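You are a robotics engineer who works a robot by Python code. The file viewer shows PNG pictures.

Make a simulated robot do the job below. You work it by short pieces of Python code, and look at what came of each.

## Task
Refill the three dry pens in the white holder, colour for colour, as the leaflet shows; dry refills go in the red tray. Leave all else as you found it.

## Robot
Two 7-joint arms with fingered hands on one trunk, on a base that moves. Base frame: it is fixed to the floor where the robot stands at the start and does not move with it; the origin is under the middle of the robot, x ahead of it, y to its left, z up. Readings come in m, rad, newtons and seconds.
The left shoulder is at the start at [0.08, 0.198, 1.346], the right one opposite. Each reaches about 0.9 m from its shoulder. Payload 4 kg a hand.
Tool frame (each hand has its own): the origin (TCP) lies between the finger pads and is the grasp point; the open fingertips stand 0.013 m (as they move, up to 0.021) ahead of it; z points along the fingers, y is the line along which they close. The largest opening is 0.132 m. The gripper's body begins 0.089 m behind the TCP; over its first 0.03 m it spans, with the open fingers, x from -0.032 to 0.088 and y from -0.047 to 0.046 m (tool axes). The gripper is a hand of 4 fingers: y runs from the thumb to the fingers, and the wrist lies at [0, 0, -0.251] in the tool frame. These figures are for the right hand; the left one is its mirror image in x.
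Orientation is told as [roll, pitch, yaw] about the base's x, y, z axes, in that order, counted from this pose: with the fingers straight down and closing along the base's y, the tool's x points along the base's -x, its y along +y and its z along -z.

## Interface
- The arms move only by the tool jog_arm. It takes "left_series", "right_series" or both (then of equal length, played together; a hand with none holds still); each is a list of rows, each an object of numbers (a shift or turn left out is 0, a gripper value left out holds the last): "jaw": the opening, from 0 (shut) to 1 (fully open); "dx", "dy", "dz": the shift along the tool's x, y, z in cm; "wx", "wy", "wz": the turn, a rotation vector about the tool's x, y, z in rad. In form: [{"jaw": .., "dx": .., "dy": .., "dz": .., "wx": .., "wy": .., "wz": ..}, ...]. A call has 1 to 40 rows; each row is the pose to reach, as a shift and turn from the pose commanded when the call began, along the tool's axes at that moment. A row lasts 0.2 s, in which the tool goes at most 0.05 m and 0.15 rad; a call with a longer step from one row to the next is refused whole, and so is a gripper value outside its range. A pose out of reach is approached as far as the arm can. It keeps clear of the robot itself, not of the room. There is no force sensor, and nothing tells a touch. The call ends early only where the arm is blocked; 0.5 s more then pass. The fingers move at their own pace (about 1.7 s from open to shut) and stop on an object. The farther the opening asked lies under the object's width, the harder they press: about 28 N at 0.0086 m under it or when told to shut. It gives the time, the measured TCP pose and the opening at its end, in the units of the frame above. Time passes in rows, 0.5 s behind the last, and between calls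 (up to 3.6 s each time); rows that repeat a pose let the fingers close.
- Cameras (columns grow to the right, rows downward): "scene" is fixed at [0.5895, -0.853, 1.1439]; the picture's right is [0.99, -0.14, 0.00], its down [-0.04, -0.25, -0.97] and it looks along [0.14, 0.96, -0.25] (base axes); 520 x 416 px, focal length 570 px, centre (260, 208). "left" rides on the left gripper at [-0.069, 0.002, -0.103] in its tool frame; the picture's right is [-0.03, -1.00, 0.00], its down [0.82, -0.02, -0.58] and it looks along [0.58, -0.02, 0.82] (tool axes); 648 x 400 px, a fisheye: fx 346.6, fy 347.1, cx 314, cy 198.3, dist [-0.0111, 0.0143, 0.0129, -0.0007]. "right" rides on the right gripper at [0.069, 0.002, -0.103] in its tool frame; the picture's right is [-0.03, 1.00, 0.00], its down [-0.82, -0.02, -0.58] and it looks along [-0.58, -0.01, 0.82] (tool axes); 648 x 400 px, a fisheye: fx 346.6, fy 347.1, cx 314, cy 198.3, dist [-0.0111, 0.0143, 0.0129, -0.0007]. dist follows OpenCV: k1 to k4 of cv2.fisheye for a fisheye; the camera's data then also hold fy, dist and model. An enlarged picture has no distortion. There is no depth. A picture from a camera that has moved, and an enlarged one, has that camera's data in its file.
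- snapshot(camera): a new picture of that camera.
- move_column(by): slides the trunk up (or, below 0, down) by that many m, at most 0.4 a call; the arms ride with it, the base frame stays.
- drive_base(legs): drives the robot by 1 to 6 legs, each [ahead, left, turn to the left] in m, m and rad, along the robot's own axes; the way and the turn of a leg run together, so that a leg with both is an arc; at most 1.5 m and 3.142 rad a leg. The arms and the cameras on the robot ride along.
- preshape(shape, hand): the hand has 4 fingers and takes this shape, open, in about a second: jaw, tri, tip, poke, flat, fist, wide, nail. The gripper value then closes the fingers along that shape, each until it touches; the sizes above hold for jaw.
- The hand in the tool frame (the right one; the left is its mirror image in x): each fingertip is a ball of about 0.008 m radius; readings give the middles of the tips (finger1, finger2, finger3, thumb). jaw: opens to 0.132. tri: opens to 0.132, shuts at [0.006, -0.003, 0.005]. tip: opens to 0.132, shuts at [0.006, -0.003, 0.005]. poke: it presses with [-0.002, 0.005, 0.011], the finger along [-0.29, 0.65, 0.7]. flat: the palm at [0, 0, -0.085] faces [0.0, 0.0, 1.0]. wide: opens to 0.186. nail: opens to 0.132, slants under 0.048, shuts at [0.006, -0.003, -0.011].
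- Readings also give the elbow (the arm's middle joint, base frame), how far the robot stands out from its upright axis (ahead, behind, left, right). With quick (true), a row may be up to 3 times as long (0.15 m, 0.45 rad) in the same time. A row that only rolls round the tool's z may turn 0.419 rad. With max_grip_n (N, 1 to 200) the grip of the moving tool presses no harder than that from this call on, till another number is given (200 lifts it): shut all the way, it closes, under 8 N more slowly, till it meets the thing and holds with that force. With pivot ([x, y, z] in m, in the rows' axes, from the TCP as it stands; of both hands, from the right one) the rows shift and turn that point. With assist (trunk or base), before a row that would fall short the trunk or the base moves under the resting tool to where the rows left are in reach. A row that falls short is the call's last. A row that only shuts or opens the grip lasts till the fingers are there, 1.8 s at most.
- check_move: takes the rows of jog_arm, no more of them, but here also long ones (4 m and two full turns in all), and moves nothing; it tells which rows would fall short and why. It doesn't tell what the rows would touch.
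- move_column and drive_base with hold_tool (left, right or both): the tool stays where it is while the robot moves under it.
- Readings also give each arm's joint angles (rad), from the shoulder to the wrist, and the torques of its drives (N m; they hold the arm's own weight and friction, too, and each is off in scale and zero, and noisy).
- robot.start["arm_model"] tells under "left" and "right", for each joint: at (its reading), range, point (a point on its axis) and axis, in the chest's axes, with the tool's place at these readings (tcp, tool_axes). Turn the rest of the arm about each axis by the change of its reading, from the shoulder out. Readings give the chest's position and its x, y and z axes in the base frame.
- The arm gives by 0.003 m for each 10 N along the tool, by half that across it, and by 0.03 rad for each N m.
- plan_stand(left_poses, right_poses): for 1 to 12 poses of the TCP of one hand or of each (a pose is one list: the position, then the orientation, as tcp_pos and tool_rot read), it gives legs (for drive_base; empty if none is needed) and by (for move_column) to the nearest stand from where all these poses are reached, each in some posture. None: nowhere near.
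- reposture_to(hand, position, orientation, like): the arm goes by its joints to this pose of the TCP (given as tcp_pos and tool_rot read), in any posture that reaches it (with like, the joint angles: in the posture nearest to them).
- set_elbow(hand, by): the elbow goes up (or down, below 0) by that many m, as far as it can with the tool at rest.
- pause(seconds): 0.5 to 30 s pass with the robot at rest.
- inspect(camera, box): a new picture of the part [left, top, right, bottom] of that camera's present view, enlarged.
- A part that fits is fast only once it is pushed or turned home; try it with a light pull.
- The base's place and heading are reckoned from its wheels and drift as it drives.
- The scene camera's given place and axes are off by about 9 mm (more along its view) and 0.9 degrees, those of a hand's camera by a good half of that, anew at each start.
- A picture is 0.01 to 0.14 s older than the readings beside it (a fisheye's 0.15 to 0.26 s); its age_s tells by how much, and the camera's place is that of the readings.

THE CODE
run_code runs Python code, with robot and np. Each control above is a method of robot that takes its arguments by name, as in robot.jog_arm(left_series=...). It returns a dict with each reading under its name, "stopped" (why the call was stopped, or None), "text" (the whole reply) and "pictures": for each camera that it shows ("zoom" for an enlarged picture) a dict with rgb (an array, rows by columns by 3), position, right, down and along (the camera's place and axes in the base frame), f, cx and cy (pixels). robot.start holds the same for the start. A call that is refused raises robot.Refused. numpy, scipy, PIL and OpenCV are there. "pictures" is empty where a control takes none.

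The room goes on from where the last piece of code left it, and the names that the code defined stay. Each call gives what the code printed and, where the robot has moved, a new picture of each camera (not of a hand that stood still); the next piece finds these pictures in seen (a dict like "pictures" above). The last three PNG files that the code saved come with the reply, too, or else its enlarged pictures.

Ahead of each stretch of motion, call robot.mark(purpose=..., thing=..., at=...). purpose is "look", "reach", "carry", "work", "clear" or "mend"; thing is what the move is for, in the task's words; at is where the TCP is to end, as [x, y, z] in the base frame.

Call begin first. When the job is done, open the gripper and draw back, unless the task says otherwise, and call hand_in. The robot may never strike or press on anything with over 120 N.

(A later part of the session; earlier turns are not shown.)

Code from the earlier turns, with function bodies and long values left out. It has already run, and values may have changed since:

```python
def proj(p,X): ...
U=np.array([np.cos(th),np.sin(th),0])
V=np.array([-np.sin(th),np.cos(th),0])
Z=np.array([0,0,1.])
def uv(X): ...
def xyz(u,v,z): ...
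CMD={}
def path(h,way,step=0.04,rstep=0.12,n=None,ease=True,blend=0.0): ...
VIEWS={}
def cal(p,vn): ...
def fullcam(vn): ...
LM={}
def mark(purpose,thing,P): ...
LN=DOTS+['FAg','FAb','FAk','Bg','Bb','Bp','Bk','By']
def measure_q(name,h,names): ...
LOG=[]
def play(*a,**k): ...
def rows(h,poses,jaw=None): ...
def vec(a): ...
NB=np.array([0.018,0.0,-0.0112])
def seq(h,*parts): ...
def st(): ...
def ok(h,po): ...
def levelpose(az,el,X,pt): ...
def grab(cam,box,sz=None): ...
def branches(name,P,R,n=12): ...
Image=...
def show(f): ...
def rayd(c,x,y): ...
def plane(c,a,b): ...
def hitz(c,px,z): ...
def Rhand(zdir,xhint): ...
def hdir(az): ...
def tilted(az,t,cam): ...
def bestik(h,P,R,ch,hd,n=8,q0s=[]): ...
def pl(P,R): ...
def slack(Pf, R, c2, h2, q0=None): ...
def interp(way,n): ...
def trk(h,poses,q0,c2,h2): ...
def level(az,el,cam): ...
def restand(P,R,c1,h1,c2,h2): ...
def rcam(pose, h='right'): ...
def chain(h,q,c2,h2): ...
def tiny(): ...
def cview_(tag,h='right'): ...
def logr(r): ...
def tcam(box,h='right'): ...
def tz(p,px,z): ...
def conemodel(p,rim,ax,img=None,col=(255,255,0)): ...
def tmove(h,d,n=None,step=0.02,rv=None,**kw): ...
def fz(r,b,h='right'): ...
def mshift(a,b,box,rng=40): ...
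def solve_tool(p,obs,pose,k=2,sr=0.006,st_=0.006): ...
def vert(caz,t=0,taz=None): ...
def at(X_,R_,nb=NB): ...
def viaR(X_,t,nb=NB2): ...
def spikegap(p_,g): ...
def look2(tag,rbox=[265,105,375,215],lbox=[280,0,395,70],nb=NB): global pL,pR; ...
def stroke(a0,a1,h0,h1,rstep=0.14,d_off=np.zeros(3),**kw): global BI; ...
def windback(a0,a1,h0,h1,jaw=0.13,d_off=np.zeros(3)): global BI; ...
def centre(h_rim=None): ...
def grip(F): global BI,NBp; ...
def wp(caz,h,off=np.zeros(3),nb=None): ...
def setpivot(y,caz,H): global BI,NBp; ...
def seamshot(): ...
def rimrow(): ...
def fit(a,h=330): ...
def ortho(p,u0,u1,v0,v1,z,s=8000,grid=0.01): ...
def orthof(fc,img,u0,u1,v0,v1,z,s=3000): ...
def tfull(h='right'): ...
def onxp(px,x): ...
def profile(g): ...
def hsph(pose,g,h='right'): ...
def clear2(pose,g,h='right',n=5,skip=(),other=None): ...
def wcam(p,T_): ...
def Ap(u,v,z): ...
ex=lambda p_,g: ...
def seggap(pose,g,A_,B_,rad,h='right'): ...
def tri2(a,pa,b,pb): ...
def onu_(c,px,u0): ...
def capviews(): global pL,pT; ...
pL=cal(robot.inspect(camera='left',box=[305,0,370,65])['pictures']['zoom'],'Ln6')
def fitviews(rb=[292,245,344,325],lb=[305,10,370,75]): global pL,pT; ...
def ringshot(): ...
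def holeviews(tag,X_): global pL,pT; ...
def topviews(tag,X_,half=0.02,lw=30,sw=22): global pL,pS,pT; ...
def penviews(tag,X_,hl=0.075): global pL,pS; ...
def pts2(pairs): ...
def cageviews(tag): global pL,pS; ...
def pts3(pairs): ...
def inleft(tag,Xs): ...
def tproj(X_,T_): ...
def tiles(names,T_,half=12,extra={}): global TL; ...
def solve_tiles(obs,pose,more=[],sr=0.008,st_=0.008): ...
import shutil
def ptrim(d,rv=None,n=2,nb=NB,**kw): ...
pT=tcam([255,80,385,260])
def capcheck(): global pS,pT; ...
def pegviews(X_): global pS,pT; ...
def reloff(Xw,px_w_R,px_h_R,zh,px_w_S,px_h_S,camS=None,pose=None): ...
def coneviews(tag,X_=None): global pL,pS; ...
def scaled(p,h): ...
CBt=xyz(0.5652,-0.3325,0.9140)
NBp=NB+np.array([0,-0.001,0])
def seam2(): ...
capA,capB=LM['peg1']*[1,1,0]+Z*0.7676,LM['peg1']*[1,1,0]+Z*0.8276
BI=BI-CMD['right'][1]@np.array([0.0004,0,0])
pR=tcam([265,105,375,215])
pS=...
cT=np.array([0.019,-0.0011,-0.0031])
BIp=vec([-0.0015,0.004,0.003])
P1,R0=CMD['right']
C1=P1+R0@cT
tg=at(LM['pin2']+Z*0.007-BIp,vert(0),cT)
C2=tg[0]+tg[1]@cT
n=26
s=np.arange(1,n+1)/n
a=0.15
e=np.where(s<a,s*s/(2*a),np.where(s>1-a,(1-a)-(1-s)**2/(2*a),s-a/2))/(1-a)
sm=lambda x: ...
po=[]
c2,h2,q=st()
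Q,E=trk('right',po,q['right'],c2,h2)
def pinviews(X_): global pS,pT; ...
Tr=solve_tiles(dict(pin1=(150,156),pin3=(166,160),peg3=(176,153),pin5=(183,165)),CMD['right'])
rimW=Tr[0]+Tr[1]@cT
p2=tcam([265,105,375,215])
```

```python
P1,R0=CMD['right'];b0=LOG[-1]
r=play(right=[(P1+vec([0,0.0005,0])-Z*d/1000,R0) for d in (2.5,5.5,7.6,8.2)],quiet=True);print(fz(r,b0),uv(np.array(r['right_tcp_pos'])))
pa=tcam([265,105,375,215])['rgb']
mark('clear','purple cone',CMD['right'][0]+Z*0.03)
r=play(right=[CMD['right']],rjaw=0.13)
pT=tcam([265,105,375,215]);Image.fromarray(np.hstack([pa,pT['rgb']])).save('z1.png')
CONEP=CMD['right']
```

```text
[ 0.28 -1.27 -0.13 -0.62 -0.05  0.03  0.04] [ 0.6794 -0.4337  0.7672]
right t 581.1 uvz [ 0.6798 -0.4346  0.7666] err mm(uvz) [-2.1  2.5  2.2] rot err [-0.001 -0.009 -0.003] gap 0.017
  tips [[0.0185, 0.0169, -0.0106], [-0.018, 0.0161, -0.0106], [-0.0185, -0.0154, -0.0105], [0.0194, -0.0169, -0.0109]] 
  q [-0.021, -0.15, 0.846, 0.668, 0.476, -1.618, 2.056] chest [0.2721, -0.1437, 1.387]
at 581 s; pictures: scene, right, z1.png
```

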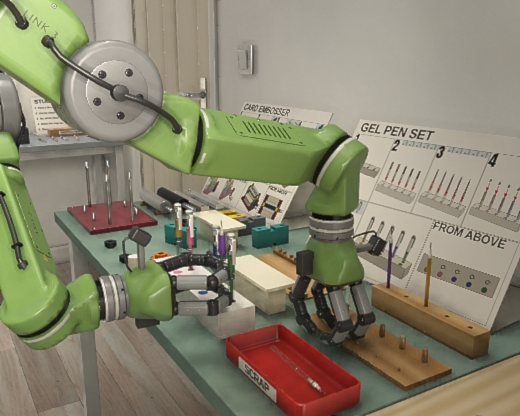

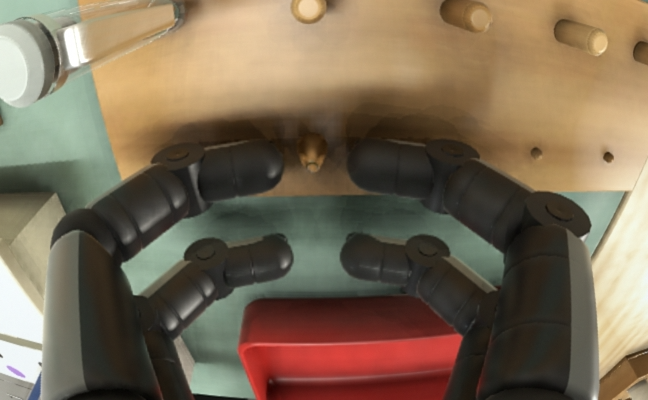

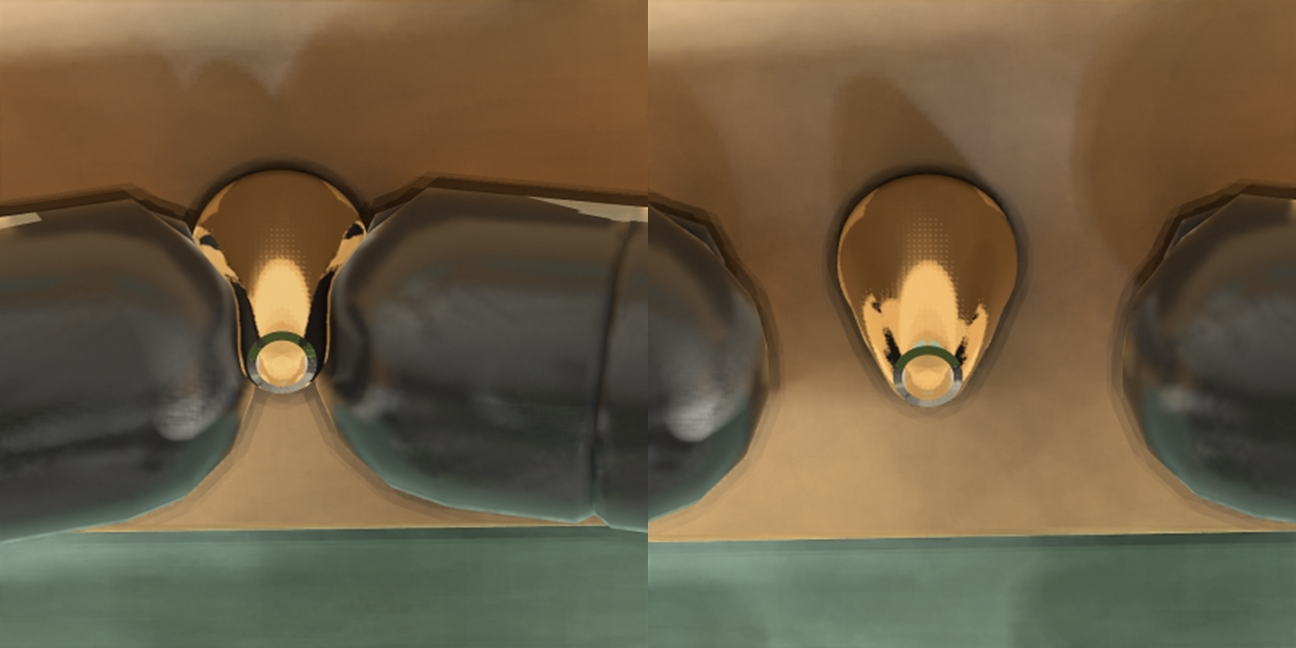

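```python
print(BI@U,BI@V,BI[2],NBp)
BI=vec([-0.0018,0.0038,0.0013]);NBp=NB+np.array([0,-0.0008,0])
P1,R0=CMD['right'];tg=wp(90,12.2)
way=[(P1+Z*0.03,R0),at(xyz(0.665,-0.415,0.90)-BI,vert(28)),at(CBt+Z*0.042-BI+vec([0.015,-0.010,0]),vert(80)),wp(90,31),tg]
po=path('right',way,step=0.04,rstep=0.135,blend=0.5)
print(len(po),[min(clear2((p+BI,R_),17,n=1,skip=('board','table'),other=(VIEWS['Lp5']['fit'],6,'left')).values()) for p,R_ in po],[seggap((p+BI,R_),17,CBt-Z*0.02,CBt+Z*0.0174,0.003) for p,R_ in po][-8:],[seggap((p+BI,R_),17,capA,capB,0.008) for p,R_ in po][:9])
mark('reach','dry purple refill',tg[0])
r=play(right=po+[po[-1]]*2,rjaw=[0.13]*(len(po)-3)+[0.09])
look2('Lp8',lbox=[285,0,400,70]);centre()
```

```text
-0.0021457208567211014 0.0047678679968407665 0.0013 [ 0.018   0.0003 -0.0112]
17 [31.0, 33.6, 39.0, 52.2, 46.6, 48.2, 49.2, 40.0, 32.9, 32.3, 32.8, 36.2, 42.9, 40.8, 31.4, 20.6, 15.1] [21.9, 14.3, 13.0, 12.5, 11.0, 7.4, 5.5, 5.5] [25.7, 26.2, 33.0, 48.5, 66.6, 84.7, 96.4, 106.2, 116.5]
right t 585.4 uvz [ 0.5651 -0.3517  0.915 ] err mm(uvz) [-2.7  2.6  1.3] rot err [-0.    -0.01   0.005] gap 0.0111
  tips [[0.0184, 0.0137, -0.0102], [-0.0181, 0.0145, -0.0116], [-0.018, -0.0139, -0.0105], [0.0178, -0.0144, -0.0109]] 
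  q [-0.3, -0.777, 1.265, 1.299, 0.784, -2.222, 1.066] chest [0.2719, -0.1427, 1.3882]
left true [ 0.5737 -0.3319  0.8442]
-0.002 [296. 283.]
-0.0178 [297. 437.]
at 585 s; pictures: scene, right, z1.png
```

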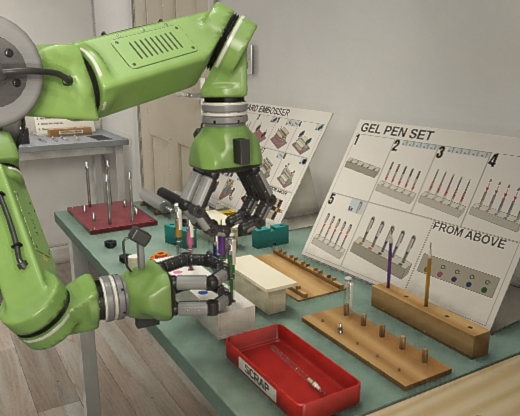

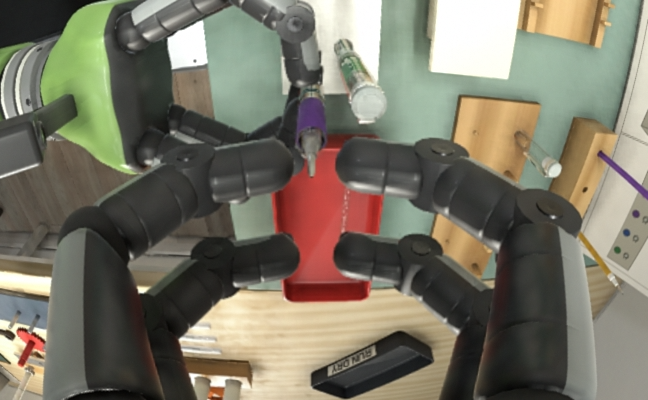

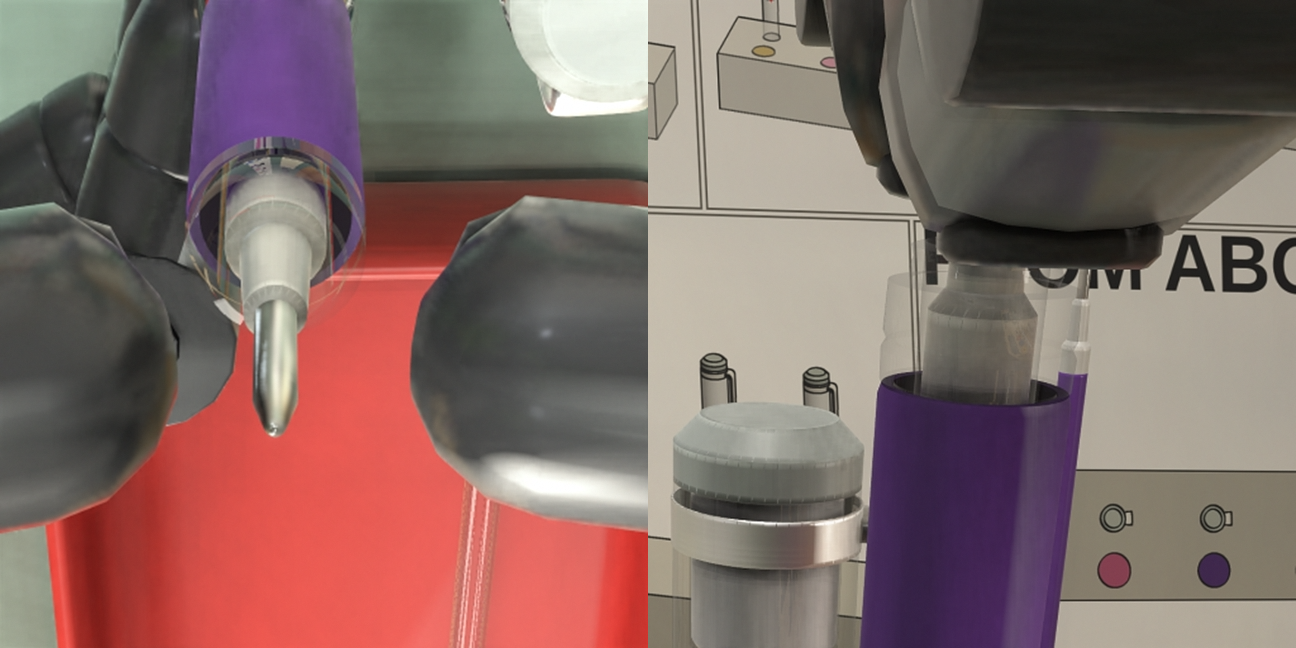

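```python
for du in (-0.010,-0.017): print(du,uv(onu_(pL,(1049-648,267),0.5652+du)))
print('refill',uv(onu_(pL,(985-648,290),0.5652)))
for z_ in (-0.0164,-0.018): print((tz(pR,(275,432),z_)*1000).round(1))
tiles(['topg','pin1','peg2','cBR','cFR','ty','bc1','pin5'],(CMD['right'][0]+BI,CMD['right'][1]))
```

```text
-0.01 [ 0.5552 -0.3344  0.9163]
-0.017 [ 0.5482 -0.333   0.9171]
refill [ 0.5652 -0.3331  0.9142]
[ 17.4  -1.3 -16.4]
[ 18.4  -1.3 -18. ]
at 585 s; pictures: z1.png
```

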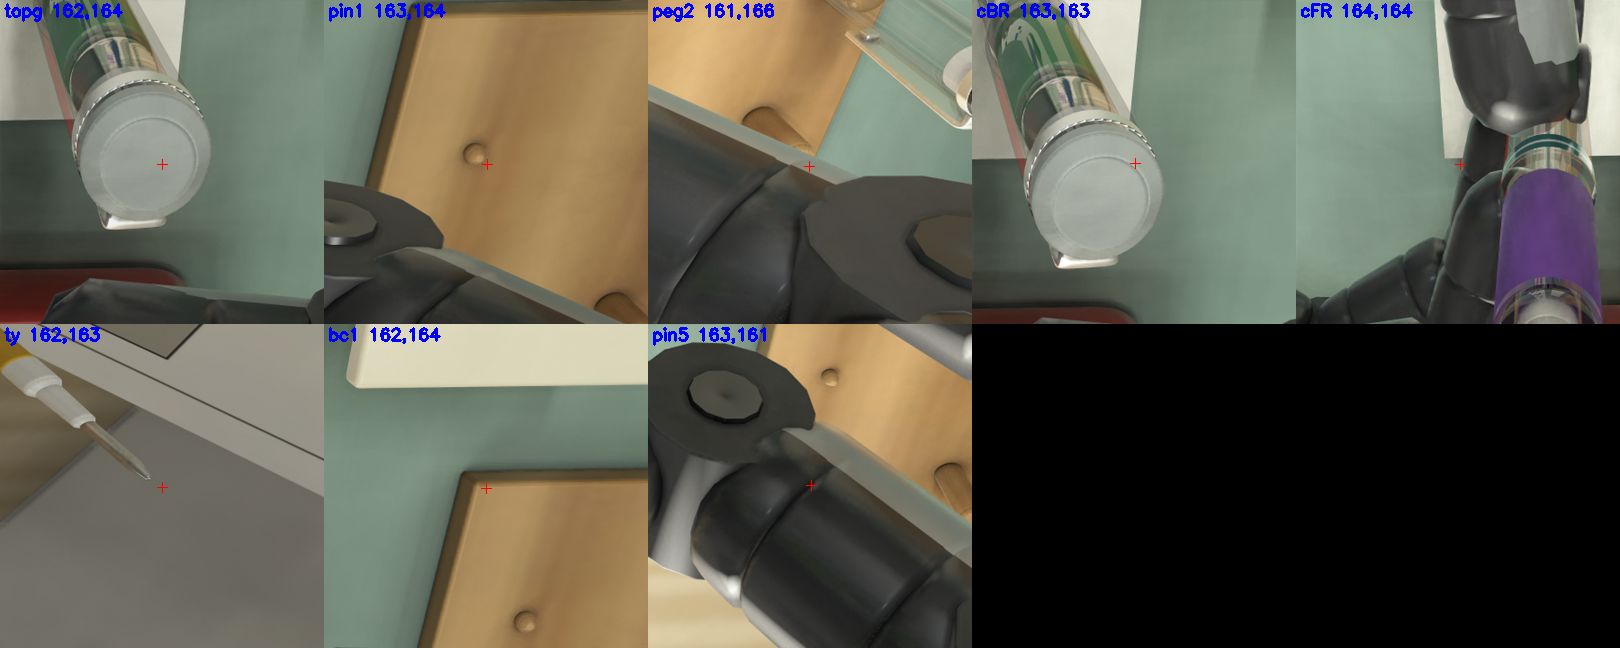

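```python
mark('carry','dry purple refill',xyz(0.57,-0.53,0.83))
t=grip(10);b0=LOG[-1]
fT=np.array([0.0178,-0.001,0.1116])
for tau in (55,58,62):
  for u_ in (0.572,):
    tg=at(xyz(u_,-0.422,0.770),vert(90,tau),fT);print(tau,uv(tg[0]+tg[1]@NB).round(3),clear2(tg,16,n=4,other=(VIEWS['Lp5']['fit'],6,'left')))
P1,R0=CMD['right'];c2,h2,q=st()
tg=at(xyz(0.572,-0.422,0.771)-BI,vert(90,58),fT)
F1=P1+R0@fT
up=[(P1+Z*d/1000,R0) for d in (1.5,4,10,22,40,60,80,98,112,121)]
save=CMD['right'];CMD['right']=up[-1]
rest=path('right',[at(F1+Z*0.122+vec([0.002,-0.025,0]),vert(90,6),fT),at(xyz(0.572,-0.415,0.84)-BI,vert(90,42),fT),tg],step=0.04,rstep=0.11,blend=0.8);CMD['right']=save
po=up+rest;Q,E=trk('right',po,q['right'],c2,h2);print(len(po),E.max(),Q.min(0).round(2),Q.max(0).round(2))
print([uv(p+R_@fT+BI).round(3).tolist() for p,R_ in rest])
print(ok('right',po));tiny()
```

```text
tips [[18.0, 7.2, -10.4], [-17.8, 5.5, -11.9], [-17.6, -6.1, -11.5], [17.9, -7.4, -11.2]]
55 [ 0.573 -0.522  0.841] {'tray': 14.1, 'table': 41.9, 'board': 75.8, 'pegs': 113.0}
58 [ 0.573 -0.526  0.835] {'tray': 7.7, 'table': 35.5, 'board': 70.0, 'pegs': 110.7}
62 [ 0.573 -0.53   0.828] {'tray': -1.0, 'table': 26.8, 'board': 62.6, 'pegs': 108.3}
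22 5.901191539873134e-06 [-0.28 -0.91  0.34  0.5   0.8  -2.71  0.09] [ 0.78  0.28  1.66  1.33  1.73 -2.23  1.42]
[[0.565, -0.338, 0.925], [0.566, -0.351, 0.922], [0.568, -0.364, 0.912], [0.569, -0.373, 0.895], [0.569, -0.382, 0.881], [0.57, -0.391, 0.867], [0.571, -0.402, 0.854], [0.572, -0.411, 0.839], [0.572, -0.416, 0.817], [0.572, -0.419, 0.792], [0.572, -0.421, 0.776], [0.572, -0.422, 0.771]]
right hand would fall short: row 14, 15, 16, 17, 18, 19, 20, 21, 22 (row 14: the arm would meet the robot's body; short by 0.013 m and 0.052 rad; another posture of the arm reaches the last pose; with assist the robot looks for a
at 587 s; pictures: scene, right, z0.png
```

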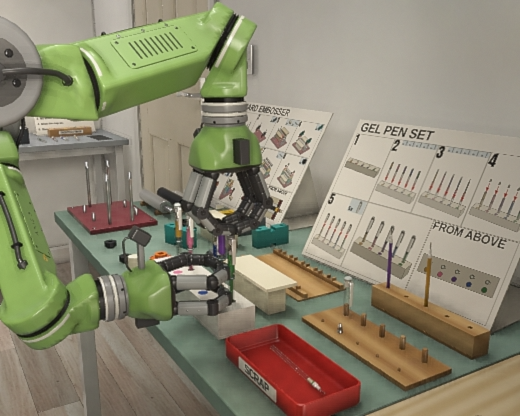

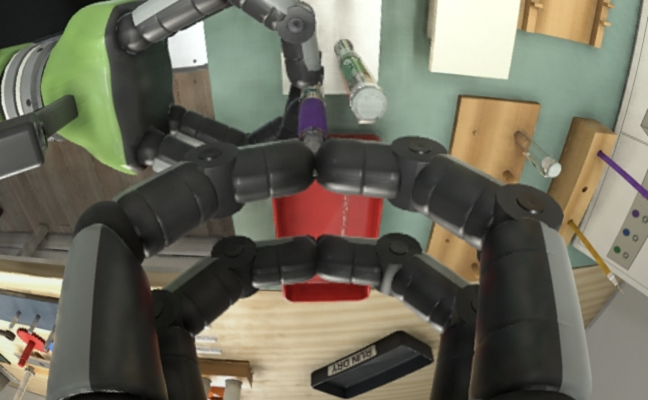

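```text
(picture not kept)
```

```python
def tryp(ways,**kw):
    save=CMD['right'];CMD['right']=up[-1]
    rest=path('right',ways,step=0.04,rstep=0.11,blend=0.8);CMD['right']=save
    po=up+rest;Q,E=trk('right',po,q['right'],c2,h2)
    print(len(po),Q[:,5].min().round(2),Q[-1].round(2),robot.check_move(right_series=rows('right',po))['text'].split('\n')[0][:200]);return po
tg=at(xyz(0.572,-0.422,0.771)-BI,vert(90,56),fT)
pA=tryp([at(F1+Z*0.122+vec([0.01,-0.035,0]),vert(90,0),fT),at(xyz(0.585,-0.44,0.87)-BI,vert(90,5),fT),at(xyz(0.578,-0.44,0.80)-BI,vert(90,25),fT),tg])
pB=tryp([at(F1+Z*0.122+vec([0.03,-0.035,0]),vert(90,0),fT),at(xyz(0.62,-0.43,0.86)-BI,vert(90,15),fT),at(xyz(0.585,-0.43,0.80)-BI,vert(90,45),fT),tg])
print(robot.check_move(right_series=rows('right',up))['text'].split('\n')[0][:200])
tiny()
```

```text
25 -2.73 [ 0.77  0.19  0.44  0.53  1.61 -2.45  0.13] every row is in reach
24 -2.73 [ 0.77  0.19  0.45  0.53  1.6  -2.44  0.12] every row is in reach
every row is in reach
at 587 s; pictures: scene, z0.png
```

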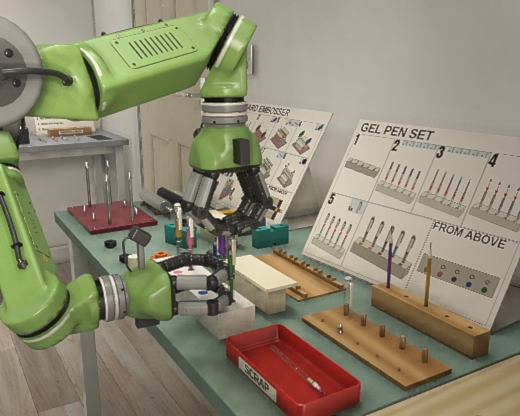

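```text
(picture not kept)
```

```python
r=play(right=up);print(fz(r,b0))
def footviews(tag):
    global pL,pS,pT
    measure_q(tag,'left',LN);VIEWS[tag]['use']=False;print('left true',uv(VIEWS[tag]['fit'][0]))
    pL=cal(robot.inspect(camera='left',box=[310,0,376,66])['pictures']['zoom'],tag)
    q=proj(fullcam('S'),CBt+Z*0.005);pS=scaled(cal(robot.inspect(camera='scene',box=[int(q[0])-15,int(q[1])-18,int(q[0])+15,int(q[1])+18])['pictures']['zoom'],'S'),648)
    pT=tcam([280,20,350,200]);Image.fromarray(np.hstack([pL['rgb'],pS['rgb'],pT['rgb'][:,200:450]])).save('z1.png')
footviews('Lp9')
```

```text
right t 589.7 uvz [ 0.5653 -0.3499  1.0351] err mm(uvz) [-2.5  4.4  0.4] rot err [ 0.    -0.012  0.005] gap 0.0001
  tips [[0.018, 0.0072, -0.0104], [-0.0178, 0.0055, -0.0119], [-0.0176, -0.0061, -0.0115], [0.0179, -0.0074, -0.0112]] 
  q [-0.307, -0.885, 1.623, 1.302, 1.182, -2.745, 1.471] chest [0.2721, -0.1425, 1.3883]
[-0.01 -0.66  0.45 -0.81  0.01 -0.05  0.02]
left true [ 0.5735 -0.332   0.8442]
at 590 s; pictures: scene, right, z1.png
```

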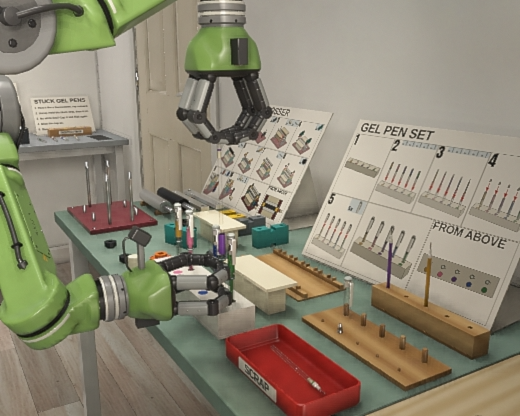

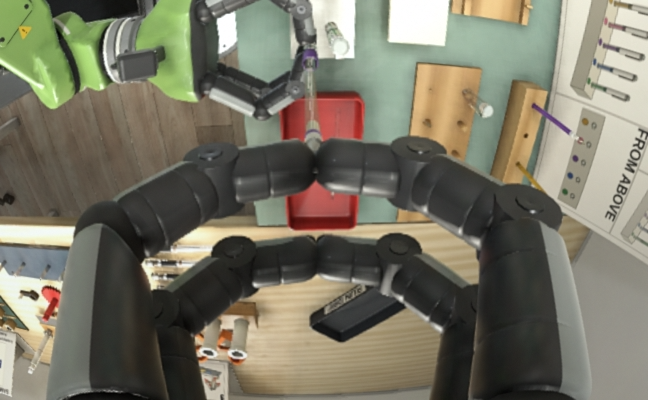

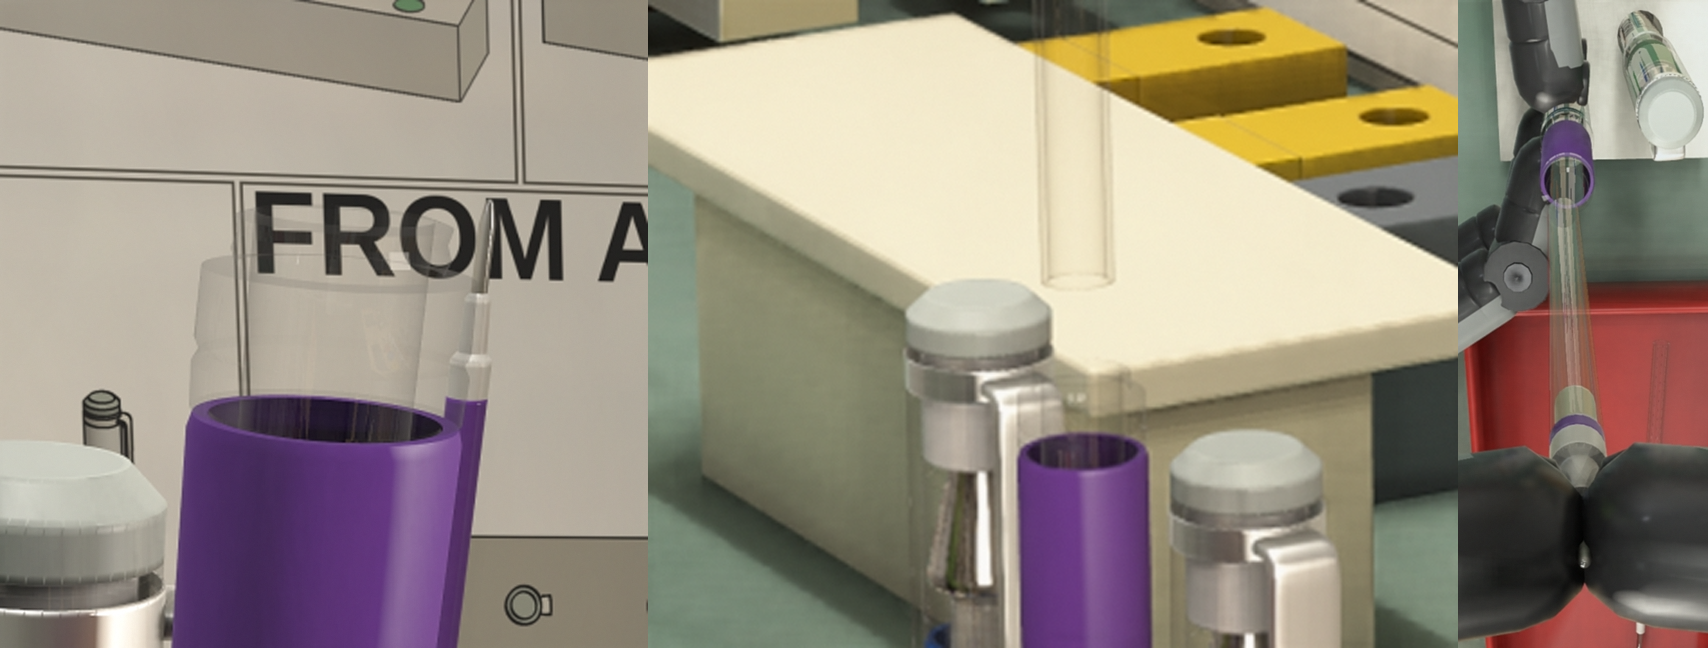

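```python
rest=pA[len(up):]
print([uv(p+R_@fT+BI).round(3).tolist() for p,R_ in rest])
OL=hsph(VIEWS['Lp5']['fit'],6,'left')
print([seggap(VIEWS['Lp5']['fit'],6,p+R_@fT+BI,p+R_@NB+BI,0.003,'left') for p,R_ in rest])
r=play(right=rest+[rest[-1]])
q_=proj(fullcam('S'),xyz(0.572,-0.47,0.80));pS=scaled(cal(robot.inspect(camera='scene',box=[int(q_[0])-65,int(q_[1])-55,int(q_[0])+65,int(q_[1])+55])['pictures']['zoom'],'S'),648)
pT=tcam([230,0,400,200]);Image.fromarray(np.hstack([pS['rgb'],pT['rgb']])).save('z1.png')
```

```text
[[0.567, -0.339, 0.925], [0.572, -0.357, 0.923], [0.577, -0.383, 0.913], [0.581, -0.411, 0.892], [0.584, -0.434, 0.871], [0.583, -0.439, 0.849], [0.581, -0.439, 0.828], [0.579, -0.439, 0.808], [0.577, -0.436, 0.795], [0.576, -0.432, 0.788], [0.575, -0.428, 0.782], [0.574, -0.425, 0.777], [0.573, -0.423, 0.774], [0.572, -0.422, 0.772], [0.572, -0.422, 0.771]]
[51.0, 50.5, 47.7, 53.1, 67.3, 72.4, 69.5, 70.4, 71.2, 70.0, 69.6, 69.8, 70.5, 71.2, 71.4]
right t 593.0 uvz [ 0.5728 -0.5248  0.8199] err mm(uvz) [-2.   3.5  2.6] rot err [-0.    -0.009 -0.002] gap 0.0001
  tips [[0.0178, 0.006, -0.0111], [-0.0187, 0.0058, -0.0112], [-0.0182, -0.0061, -0.0106], [0.0175, -0.0075, -0.0099]] 
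  q [0.773, 0.126, 0.559, 0.483, 1.595, -2.429, 0.105] chest [0.2721, -0.1443, 1.3906]
at 593 s; pictures: scene, right, z1.png
```

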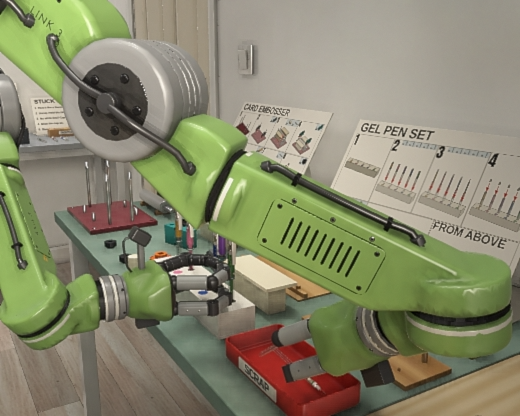

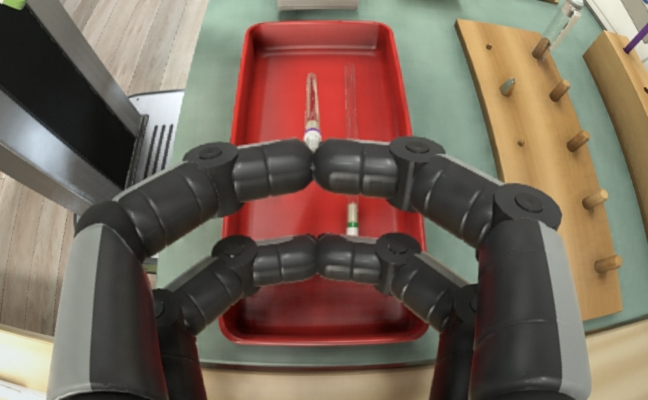

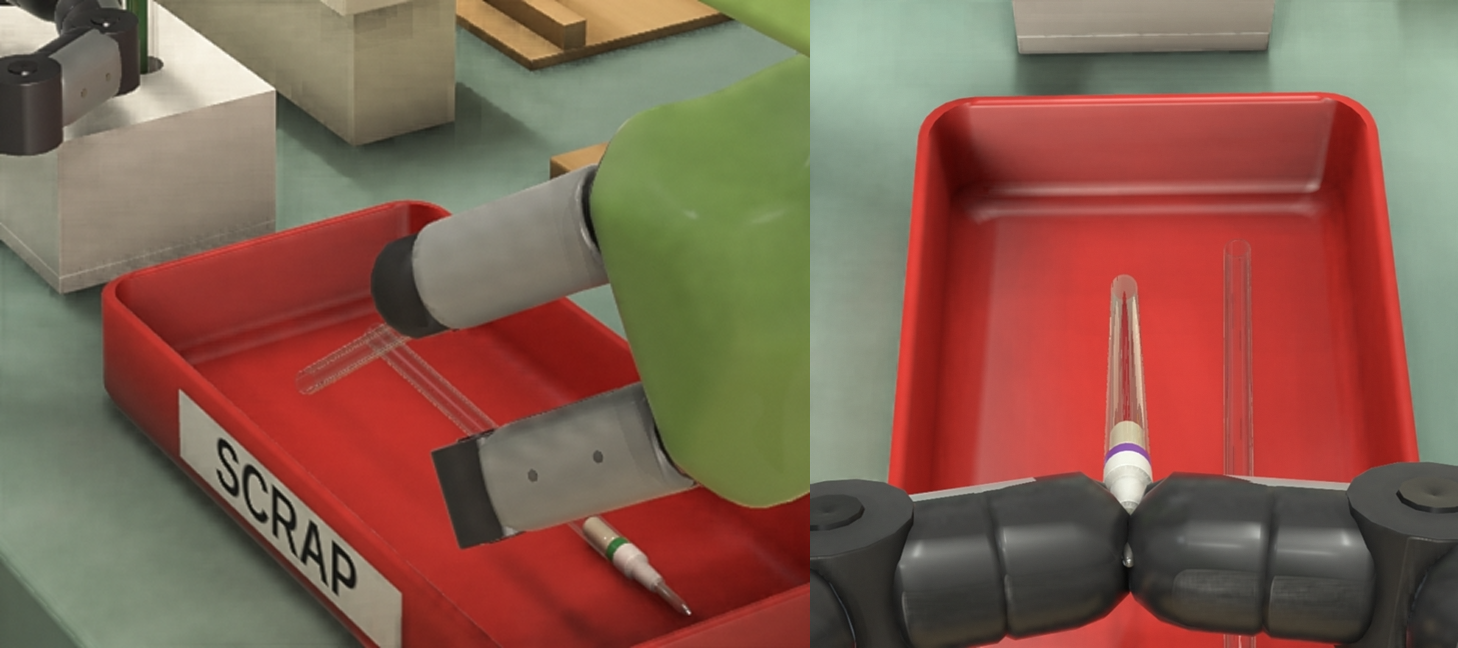

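```python
P1,R0=CMD['right']
r=play(right=[(P1-Z*0.003,R0),(P1-Z*0.0055,R0)],quiet=True)
mark('clear','dry purple refill',P1+Z*0.05)
r=play(right=[CMD['right']]*2,rjaw=0.13)
for caz in (60,75,90,105,120):
    tg=at(LM['tp']*[1,1,0]+Z*0.8765,vert(caz));print(caz,clear2(tg,16,n=3,skip=('refills',)),seggap(tg,16,LM['ty']-Z*0.1,LM['ty'],0.003),seggap(tg,16,capA,capB,0.008))
```

```text
right t 595.3 uvz [ 0.5734 -0.5254  0.8137] err mm(uvz) [-1.4  2.9  1.9] rot err [-0.002 -0.01  -0.003] gap 0.0159
  tips [[0.0181, 0.0153, -0.0112], [-0.0171, 0.0171, -0.01], [-0.0179, -0.0159, -0.0107], [0.0181, -0.0156, -0.0111]] 
  q [0.771, 0.143, 0.524, 0.487, 1.573, -2.403, 0.079] chest [0.272, -0.1442, 1.3906]
60 {'leaf': 65.9, 'rack': 72.7, 'pegs': 93.2} 19.1 52.9
75 {'leaf': 60.4, 'rack': 72.7, 'pegs': 96.5} 28.7 58.8
90 {'leaf': 57.8, 'rack': 72.7, 'pegs': 100.3} 35.4 58.9
105 {'leaf': 52.9, 'rack': 72.7, 'pegs': 100.8} 28.7 60.2
120 {'leaf': 48.6, 'rack': 72.7, 'pegs': 102.1} 19.1 63.9
at 595 s; pictures: scene, right
```

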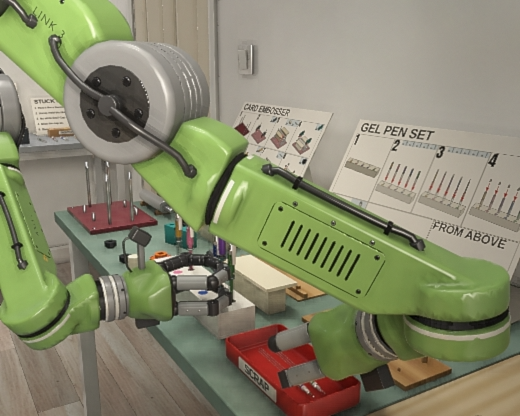

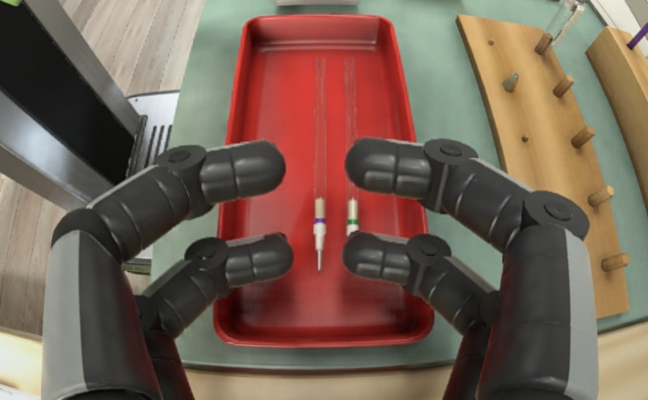

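```python
BIr=vec([-0.002,0.004,0.002])
P1,R0=CMD['right'];Xg=LM['tp']-Z*0.0052;tg=at(Xg-BIr,vert(90),NBp)
way=[at(P1+R0@NB+vec([0.015,0.005,0.04]),vert(90,48)),at(xyz(0.74,-0.44,0.945),vert(90,14)),at(Xg-BIr+vec([-0.008,-0.004,0.036]),vert(90),NBp),at(Xg-BIr+Z*0.018,vert(90),NBp),tg]
po=path('right',way,step=0.04,rstep=0.12,blend=0.6)
c2,h2,q=st();Q,E=trk('right',po,q['right'],c2,h2);print(len(po),E.max(),Q[-1].round(2))
print([min(clear2((p+BIr,R_),17,n=1,skip=('refills',),other=(VIEWS['Lp5']['fit'],6,'left')).values()) for p,R_ in po])
print([min(seggap((p+BIr,R_),17,LM[k]-Z*0.1,LM[k],0.003) for k in('tp','ty')) for p,R_ in po])
print(robot.check_move(right_series=rows('right',po))['text'].split('\n')[0][:200]);tiny()
```

```text
12 4.1655528965757925e-06 [-0.05  0.6   0.37  0.53  0.56 -1.8   0.59]
[15.6, 37.3, 61.7, 79.3, 100.1, 120.5, 134.8, 136.1, 117.4, 83.9, 66.6, 62.6]
[198.9, 189.2, 165.0, 134.3, 108.2, 87.4, 69.0, 51.0, 35.3, 13.9, 5.8, 5.5]
every row is in reach
at 595 s; pictures: scene, z0.png
```

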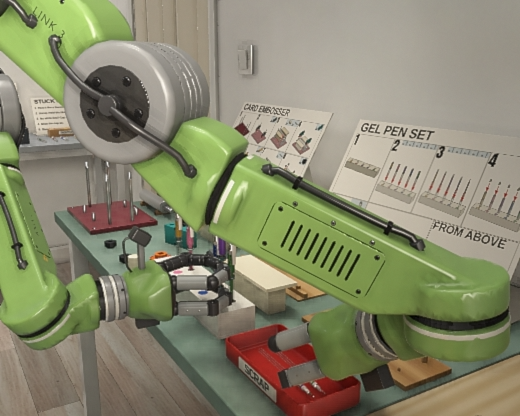

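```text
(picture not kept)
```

```python
po=seq('right',(way[:3],dict(step=0.04,rstep=0.12,blend=0.6)),([way[3],tg],dict(step=0.011,blend=0.3)))
mark('reach','new purple refill',tg[0])
r=play(right=po+[po[-1]]*2,rjaw=0.13)
tiles(['peg1','peg2','peg3','ty','pin1','pin3','By','Bk','Bp','Bb','Bg','FAk','FAp','FAb','FAg'],(CMD['right'][0]+BIr,CMD['right'][1]));shutil.copy('z1.png','z2.png')
def tipviews(X_):
    global pT,pS
    q_=proj(fullcam('S'),X_);pS=scaled(cal(robot.inspect(camera='scene',box=[int(q_[0])-22,int(q_[1])-18,int(q_[0])+22,int(q_[1])+22])['pictures']['zoom'],'S'),648)
    pT=tcam([265,105,375,215]);Image.fromarray(np.hstack([pT['rgb'],pS['rgb']])).save('z1.png')
tipviews(LM['tp'])
```

```text
right t 599.0 uvz [ 0.8255 -0.4127  0.8768] err mm(uvz) [-2.6  2.8  1.8] rot err [-0.002 -0.011  0.001] gap 0.016
  tips [[0.0181, 0.0153, -0.0112], [-0.0171, 0.0171, -0.01], [-0.0179, -0.0159, -0.0107], [0.0181, -0.0156, -0.0111]] 
  q [-0.061, 0.518, 0.464, 0.545, 0.572, -1.834, 0.618] chest [0.2742, -0.1422, 1.3887]
By out [ 459. -201.]
Bk out [ 459. -148.]
Bp out [458. -95.]
Bb out [456. -44.]
Bg out [452.   6.]
at 599 s; pictures: scene, right, z2.png, z1.png
```

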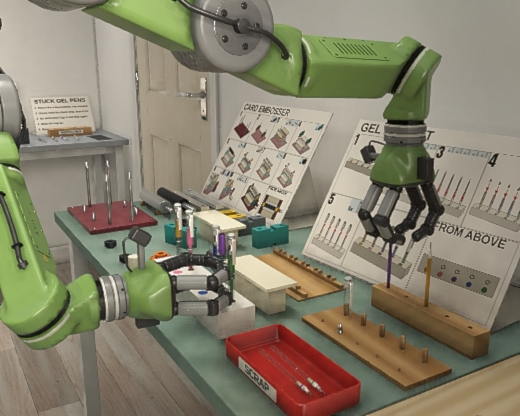

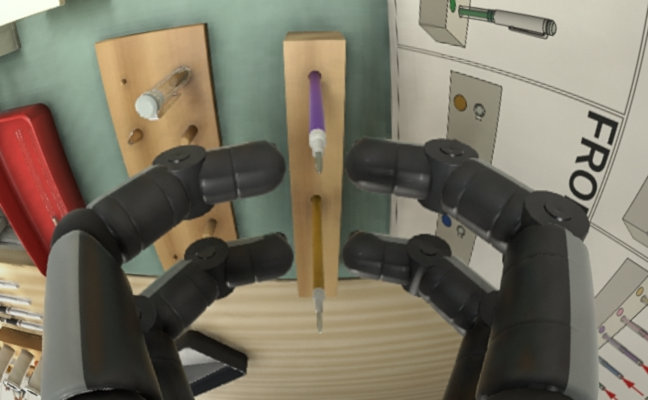

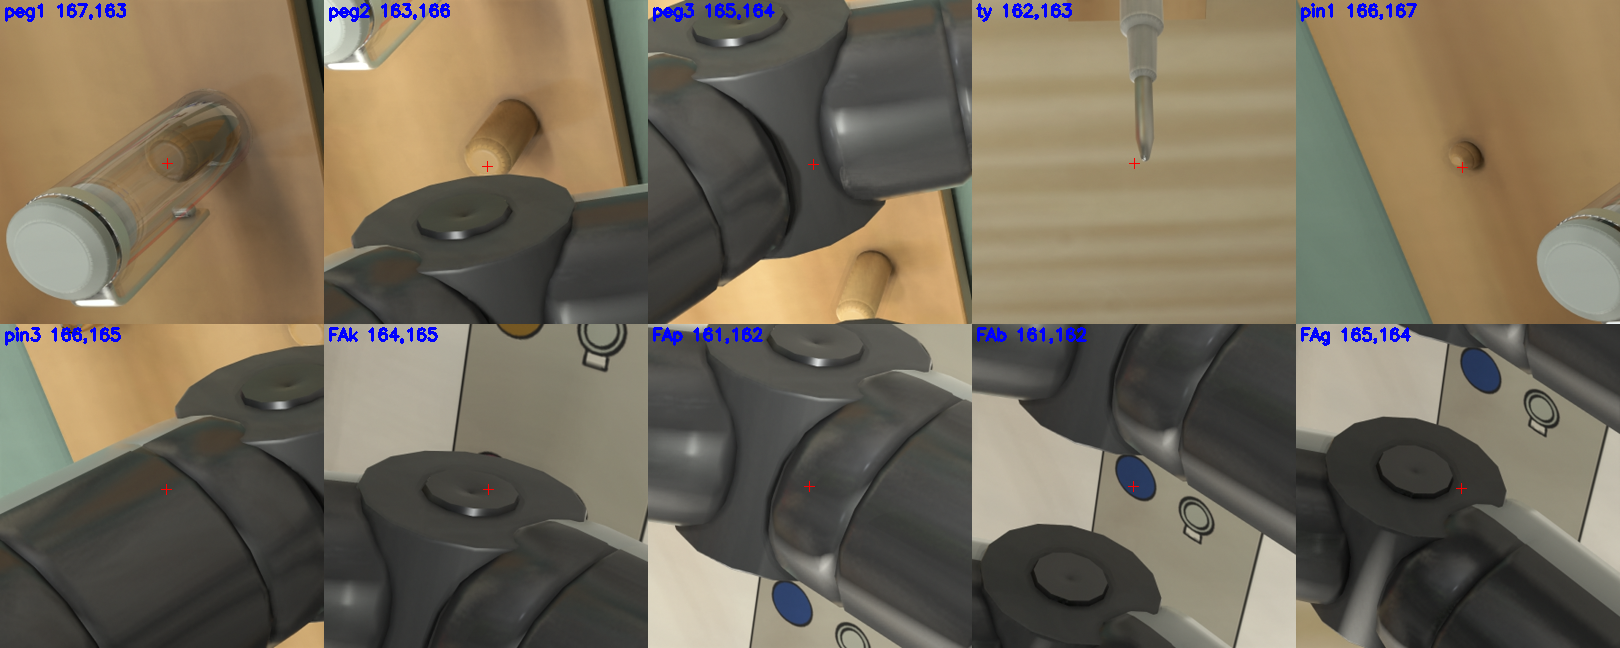

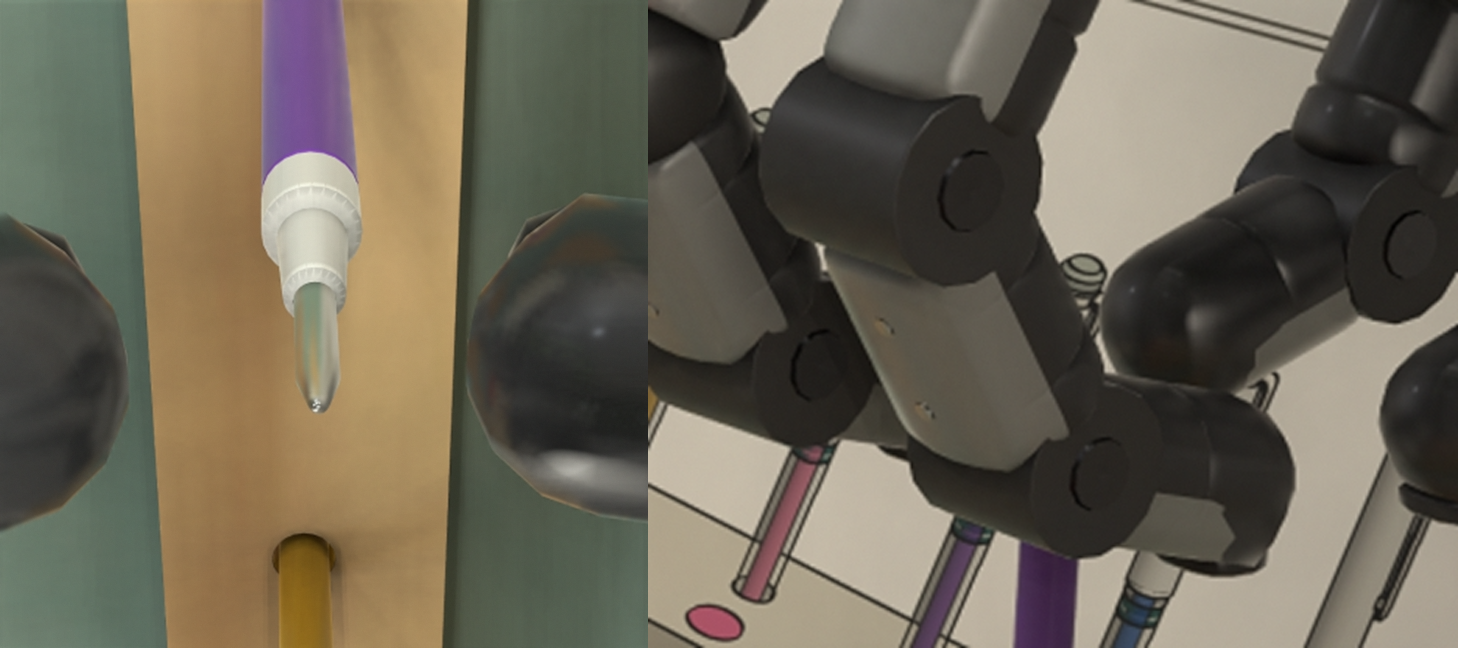

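```python
Tr=solve_tiles(dict(peg1=(167,158),peg2=(162,158),ty=(173,158),pin1=(166,158),FAb=(163,153)),CMD['right'],more=[(pT,LM['tp'],(316,407),0.3)])
print('tip in tool',(Tr[1].T@(LM['tp']-Tr[0])*1000).round(1))
for z_ in (-0.0164,-0.015): print((tz(pT,(316,407),z_)*1000).round(1))
print('vertical in tool',(Tr[1].T@-Z).round(4))
tiny()
```

```text
pinch true [ 0.8247 -0.3943  0.8884] minus cmd [-3.4  3.3  2.2] rot [-0.0076 -0.0041 -0.0025] res [0.42 0.38 0.26 0.36 0.32 0.11]
tip in tool [ 18.7   0.6 -16.2]
[ 18.8   0.7 -16.4]
[ 18.    0.7 -15. ]
vertical in tool [ 0.0041 -0.0076  1.    ]
at 599 s; pictures: z0.png
```

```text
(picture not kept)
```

```python
r=ptrim([0.7,1.2,0],rv=[0.007,0.003,0],n=1,quiet=True)
t=grip(11);pa=tcam([265,105,375,215])['rgb']
P1,R0=CMD['right'];mark('carry','new purple refill',wp(90,12.2)[0])
r=play(right=[(P1+Z*d/1000,R0) for d in (2,7,15,26,38,48,52)])
pT=tcam([265,105,375,215]);pb=pT['rgb']
pT=tcam([290,15,340,75])
q_=proj(fullcam('S'),xyz(0.8253,-0.3936,0.85));pS=scaled(cal(robot.inspect(camera='scene',box=[int(q_[0])-40,int(q_[1])-70,int(q_[0])+40,int(q_[1])+60])['pictures']['zoom'],'S'),648)
Image.fromarray(np.hstack([pa[:,150:450],pb[:,150:450],pT['rgb'],pS['rgb']])).save('z1.png')
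```

```text
tips [[18.2, 6.1, -11.0], [-17.8, 6.3, -11.1], [-18.0, -6.1, -12.2], [18.5, -6.7, -10.8]]
right t 603.5 uvz [ 0.8267 -0.4128  0.9291] err mm(uvz) [-2.6  2.   2.1] rot err [ 0.002 -0.012 -0.   ] gap 0.0
  tips [[0.0182, 0.0061, -0.011], [-0.0178, 0.0063, -0.0111], [-0.018, -0.0061, -0.0122], [0.0177, -0.0078, -0.0115]] 
  q [-0.058, 0.478, 0.593, 0.59, 0.679, -2.035, 0.717] chest [0.274, -0.1423, 1.3882]
at 603 s; pictures: scene, right
```

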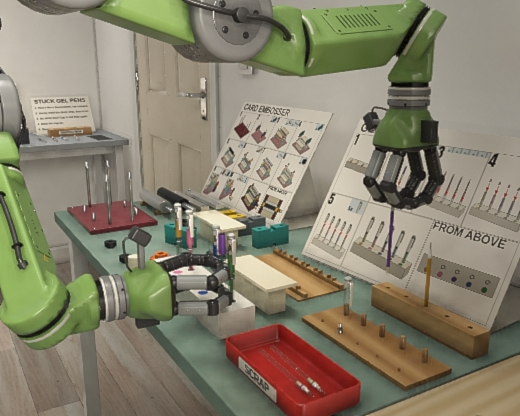

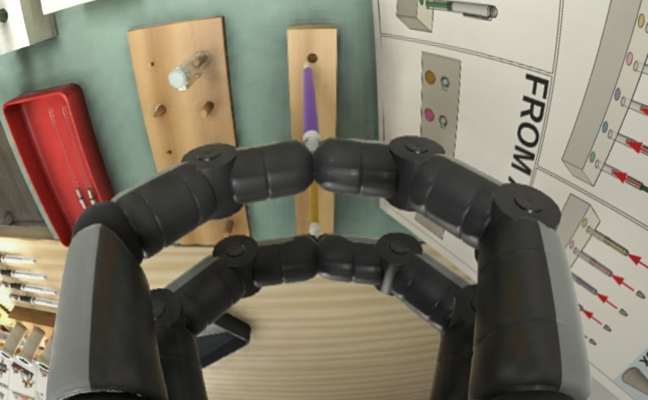

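```python
Image.fromarray(np.hstack([pa[:,150:450],pb[:,150:450],pT['rgb'],pS['rgb']])).save('z3.png')
print(proj(pT,fT))
```

```text
[312.6968 516.6885]
at 603 s; pictures: none, as the robot has not moved
```

View /tmp/z3.png

```text
The path /tmp/z3.png does not exist. Please provide a valid path.
```

```python
import os
print(os.getcwd(),[(f,os.path.getsize(f)) for f in os.listdir('.') if f.startswith('z')])
im=np.hstack([pa[:,150:450],pb[:,150:450],pT['rgb'],pS['rgb']]);print(im.shape)
```

```text
/workdir/runs/start0 [('z0.png', 69), ('z3.png', 1380270), ('z1.png', 1380270), ('z2.png', 1047249)]
(648, 2058, 3)
at 603 s; pictures: none, as the robot has not moved
```

```python
os.remove('z3.png')
Image.fromarray(np.hstack([pa[:,180:420],pb[:,180:420],pT['rgb'],pS['rgb']])).save('z1.png')
```

```text
at 603 s; pictures: z1.png
```

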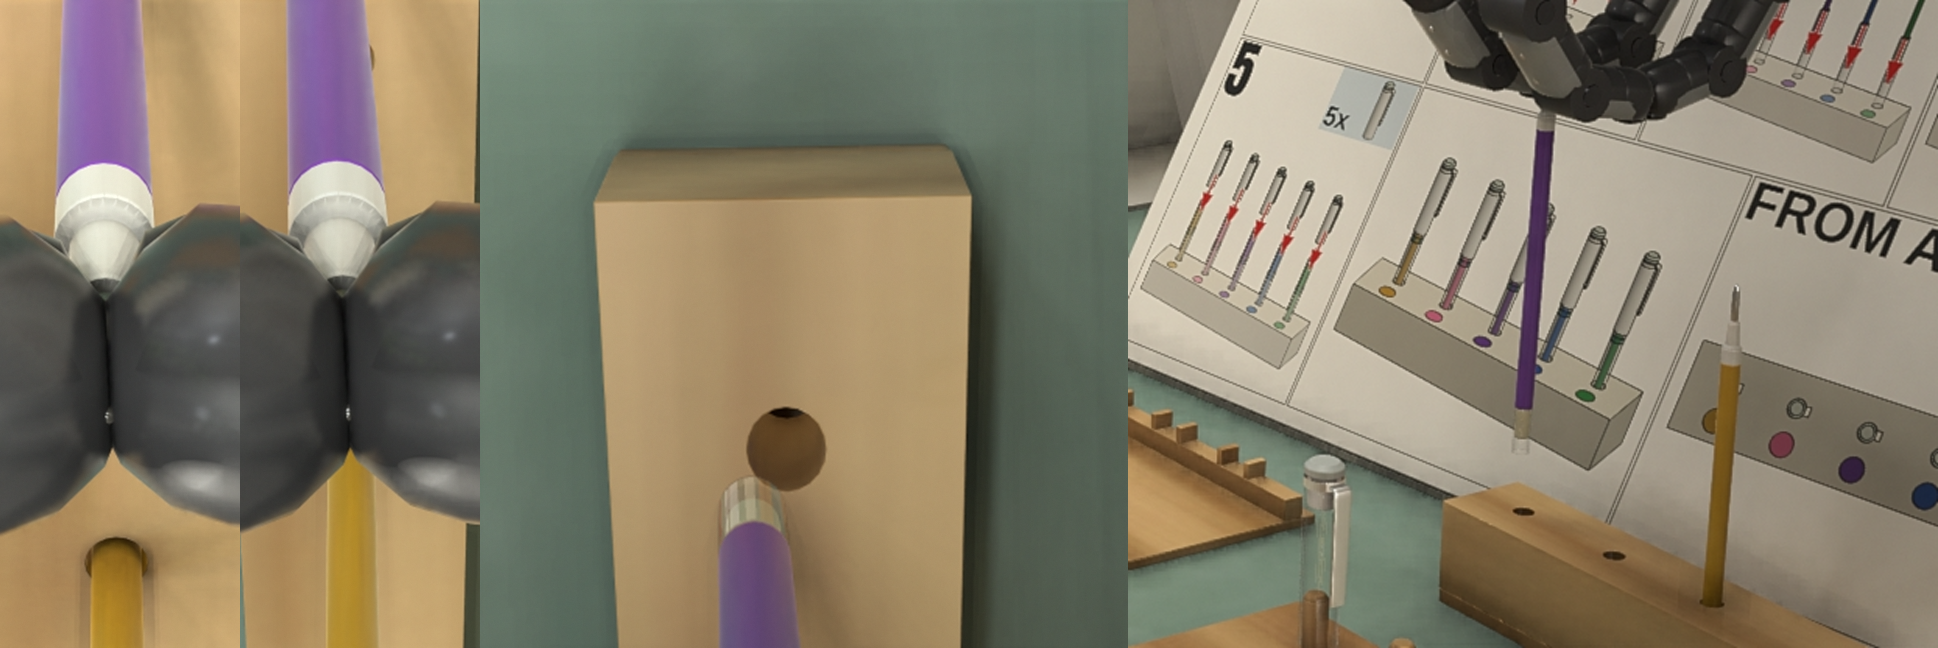

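```python
footT=tz(pT,(270,506),0.1116);tipT=np.array([0.0184,-0.0007,-0.0164]);print(footT*1000)
cageviews('Lp10')
```

```text
[ 18.7112  -4.5124 111.6   ]
left true [ 0.574  -0.332   0.8442]
at 603 s; pictures: z1.png
```

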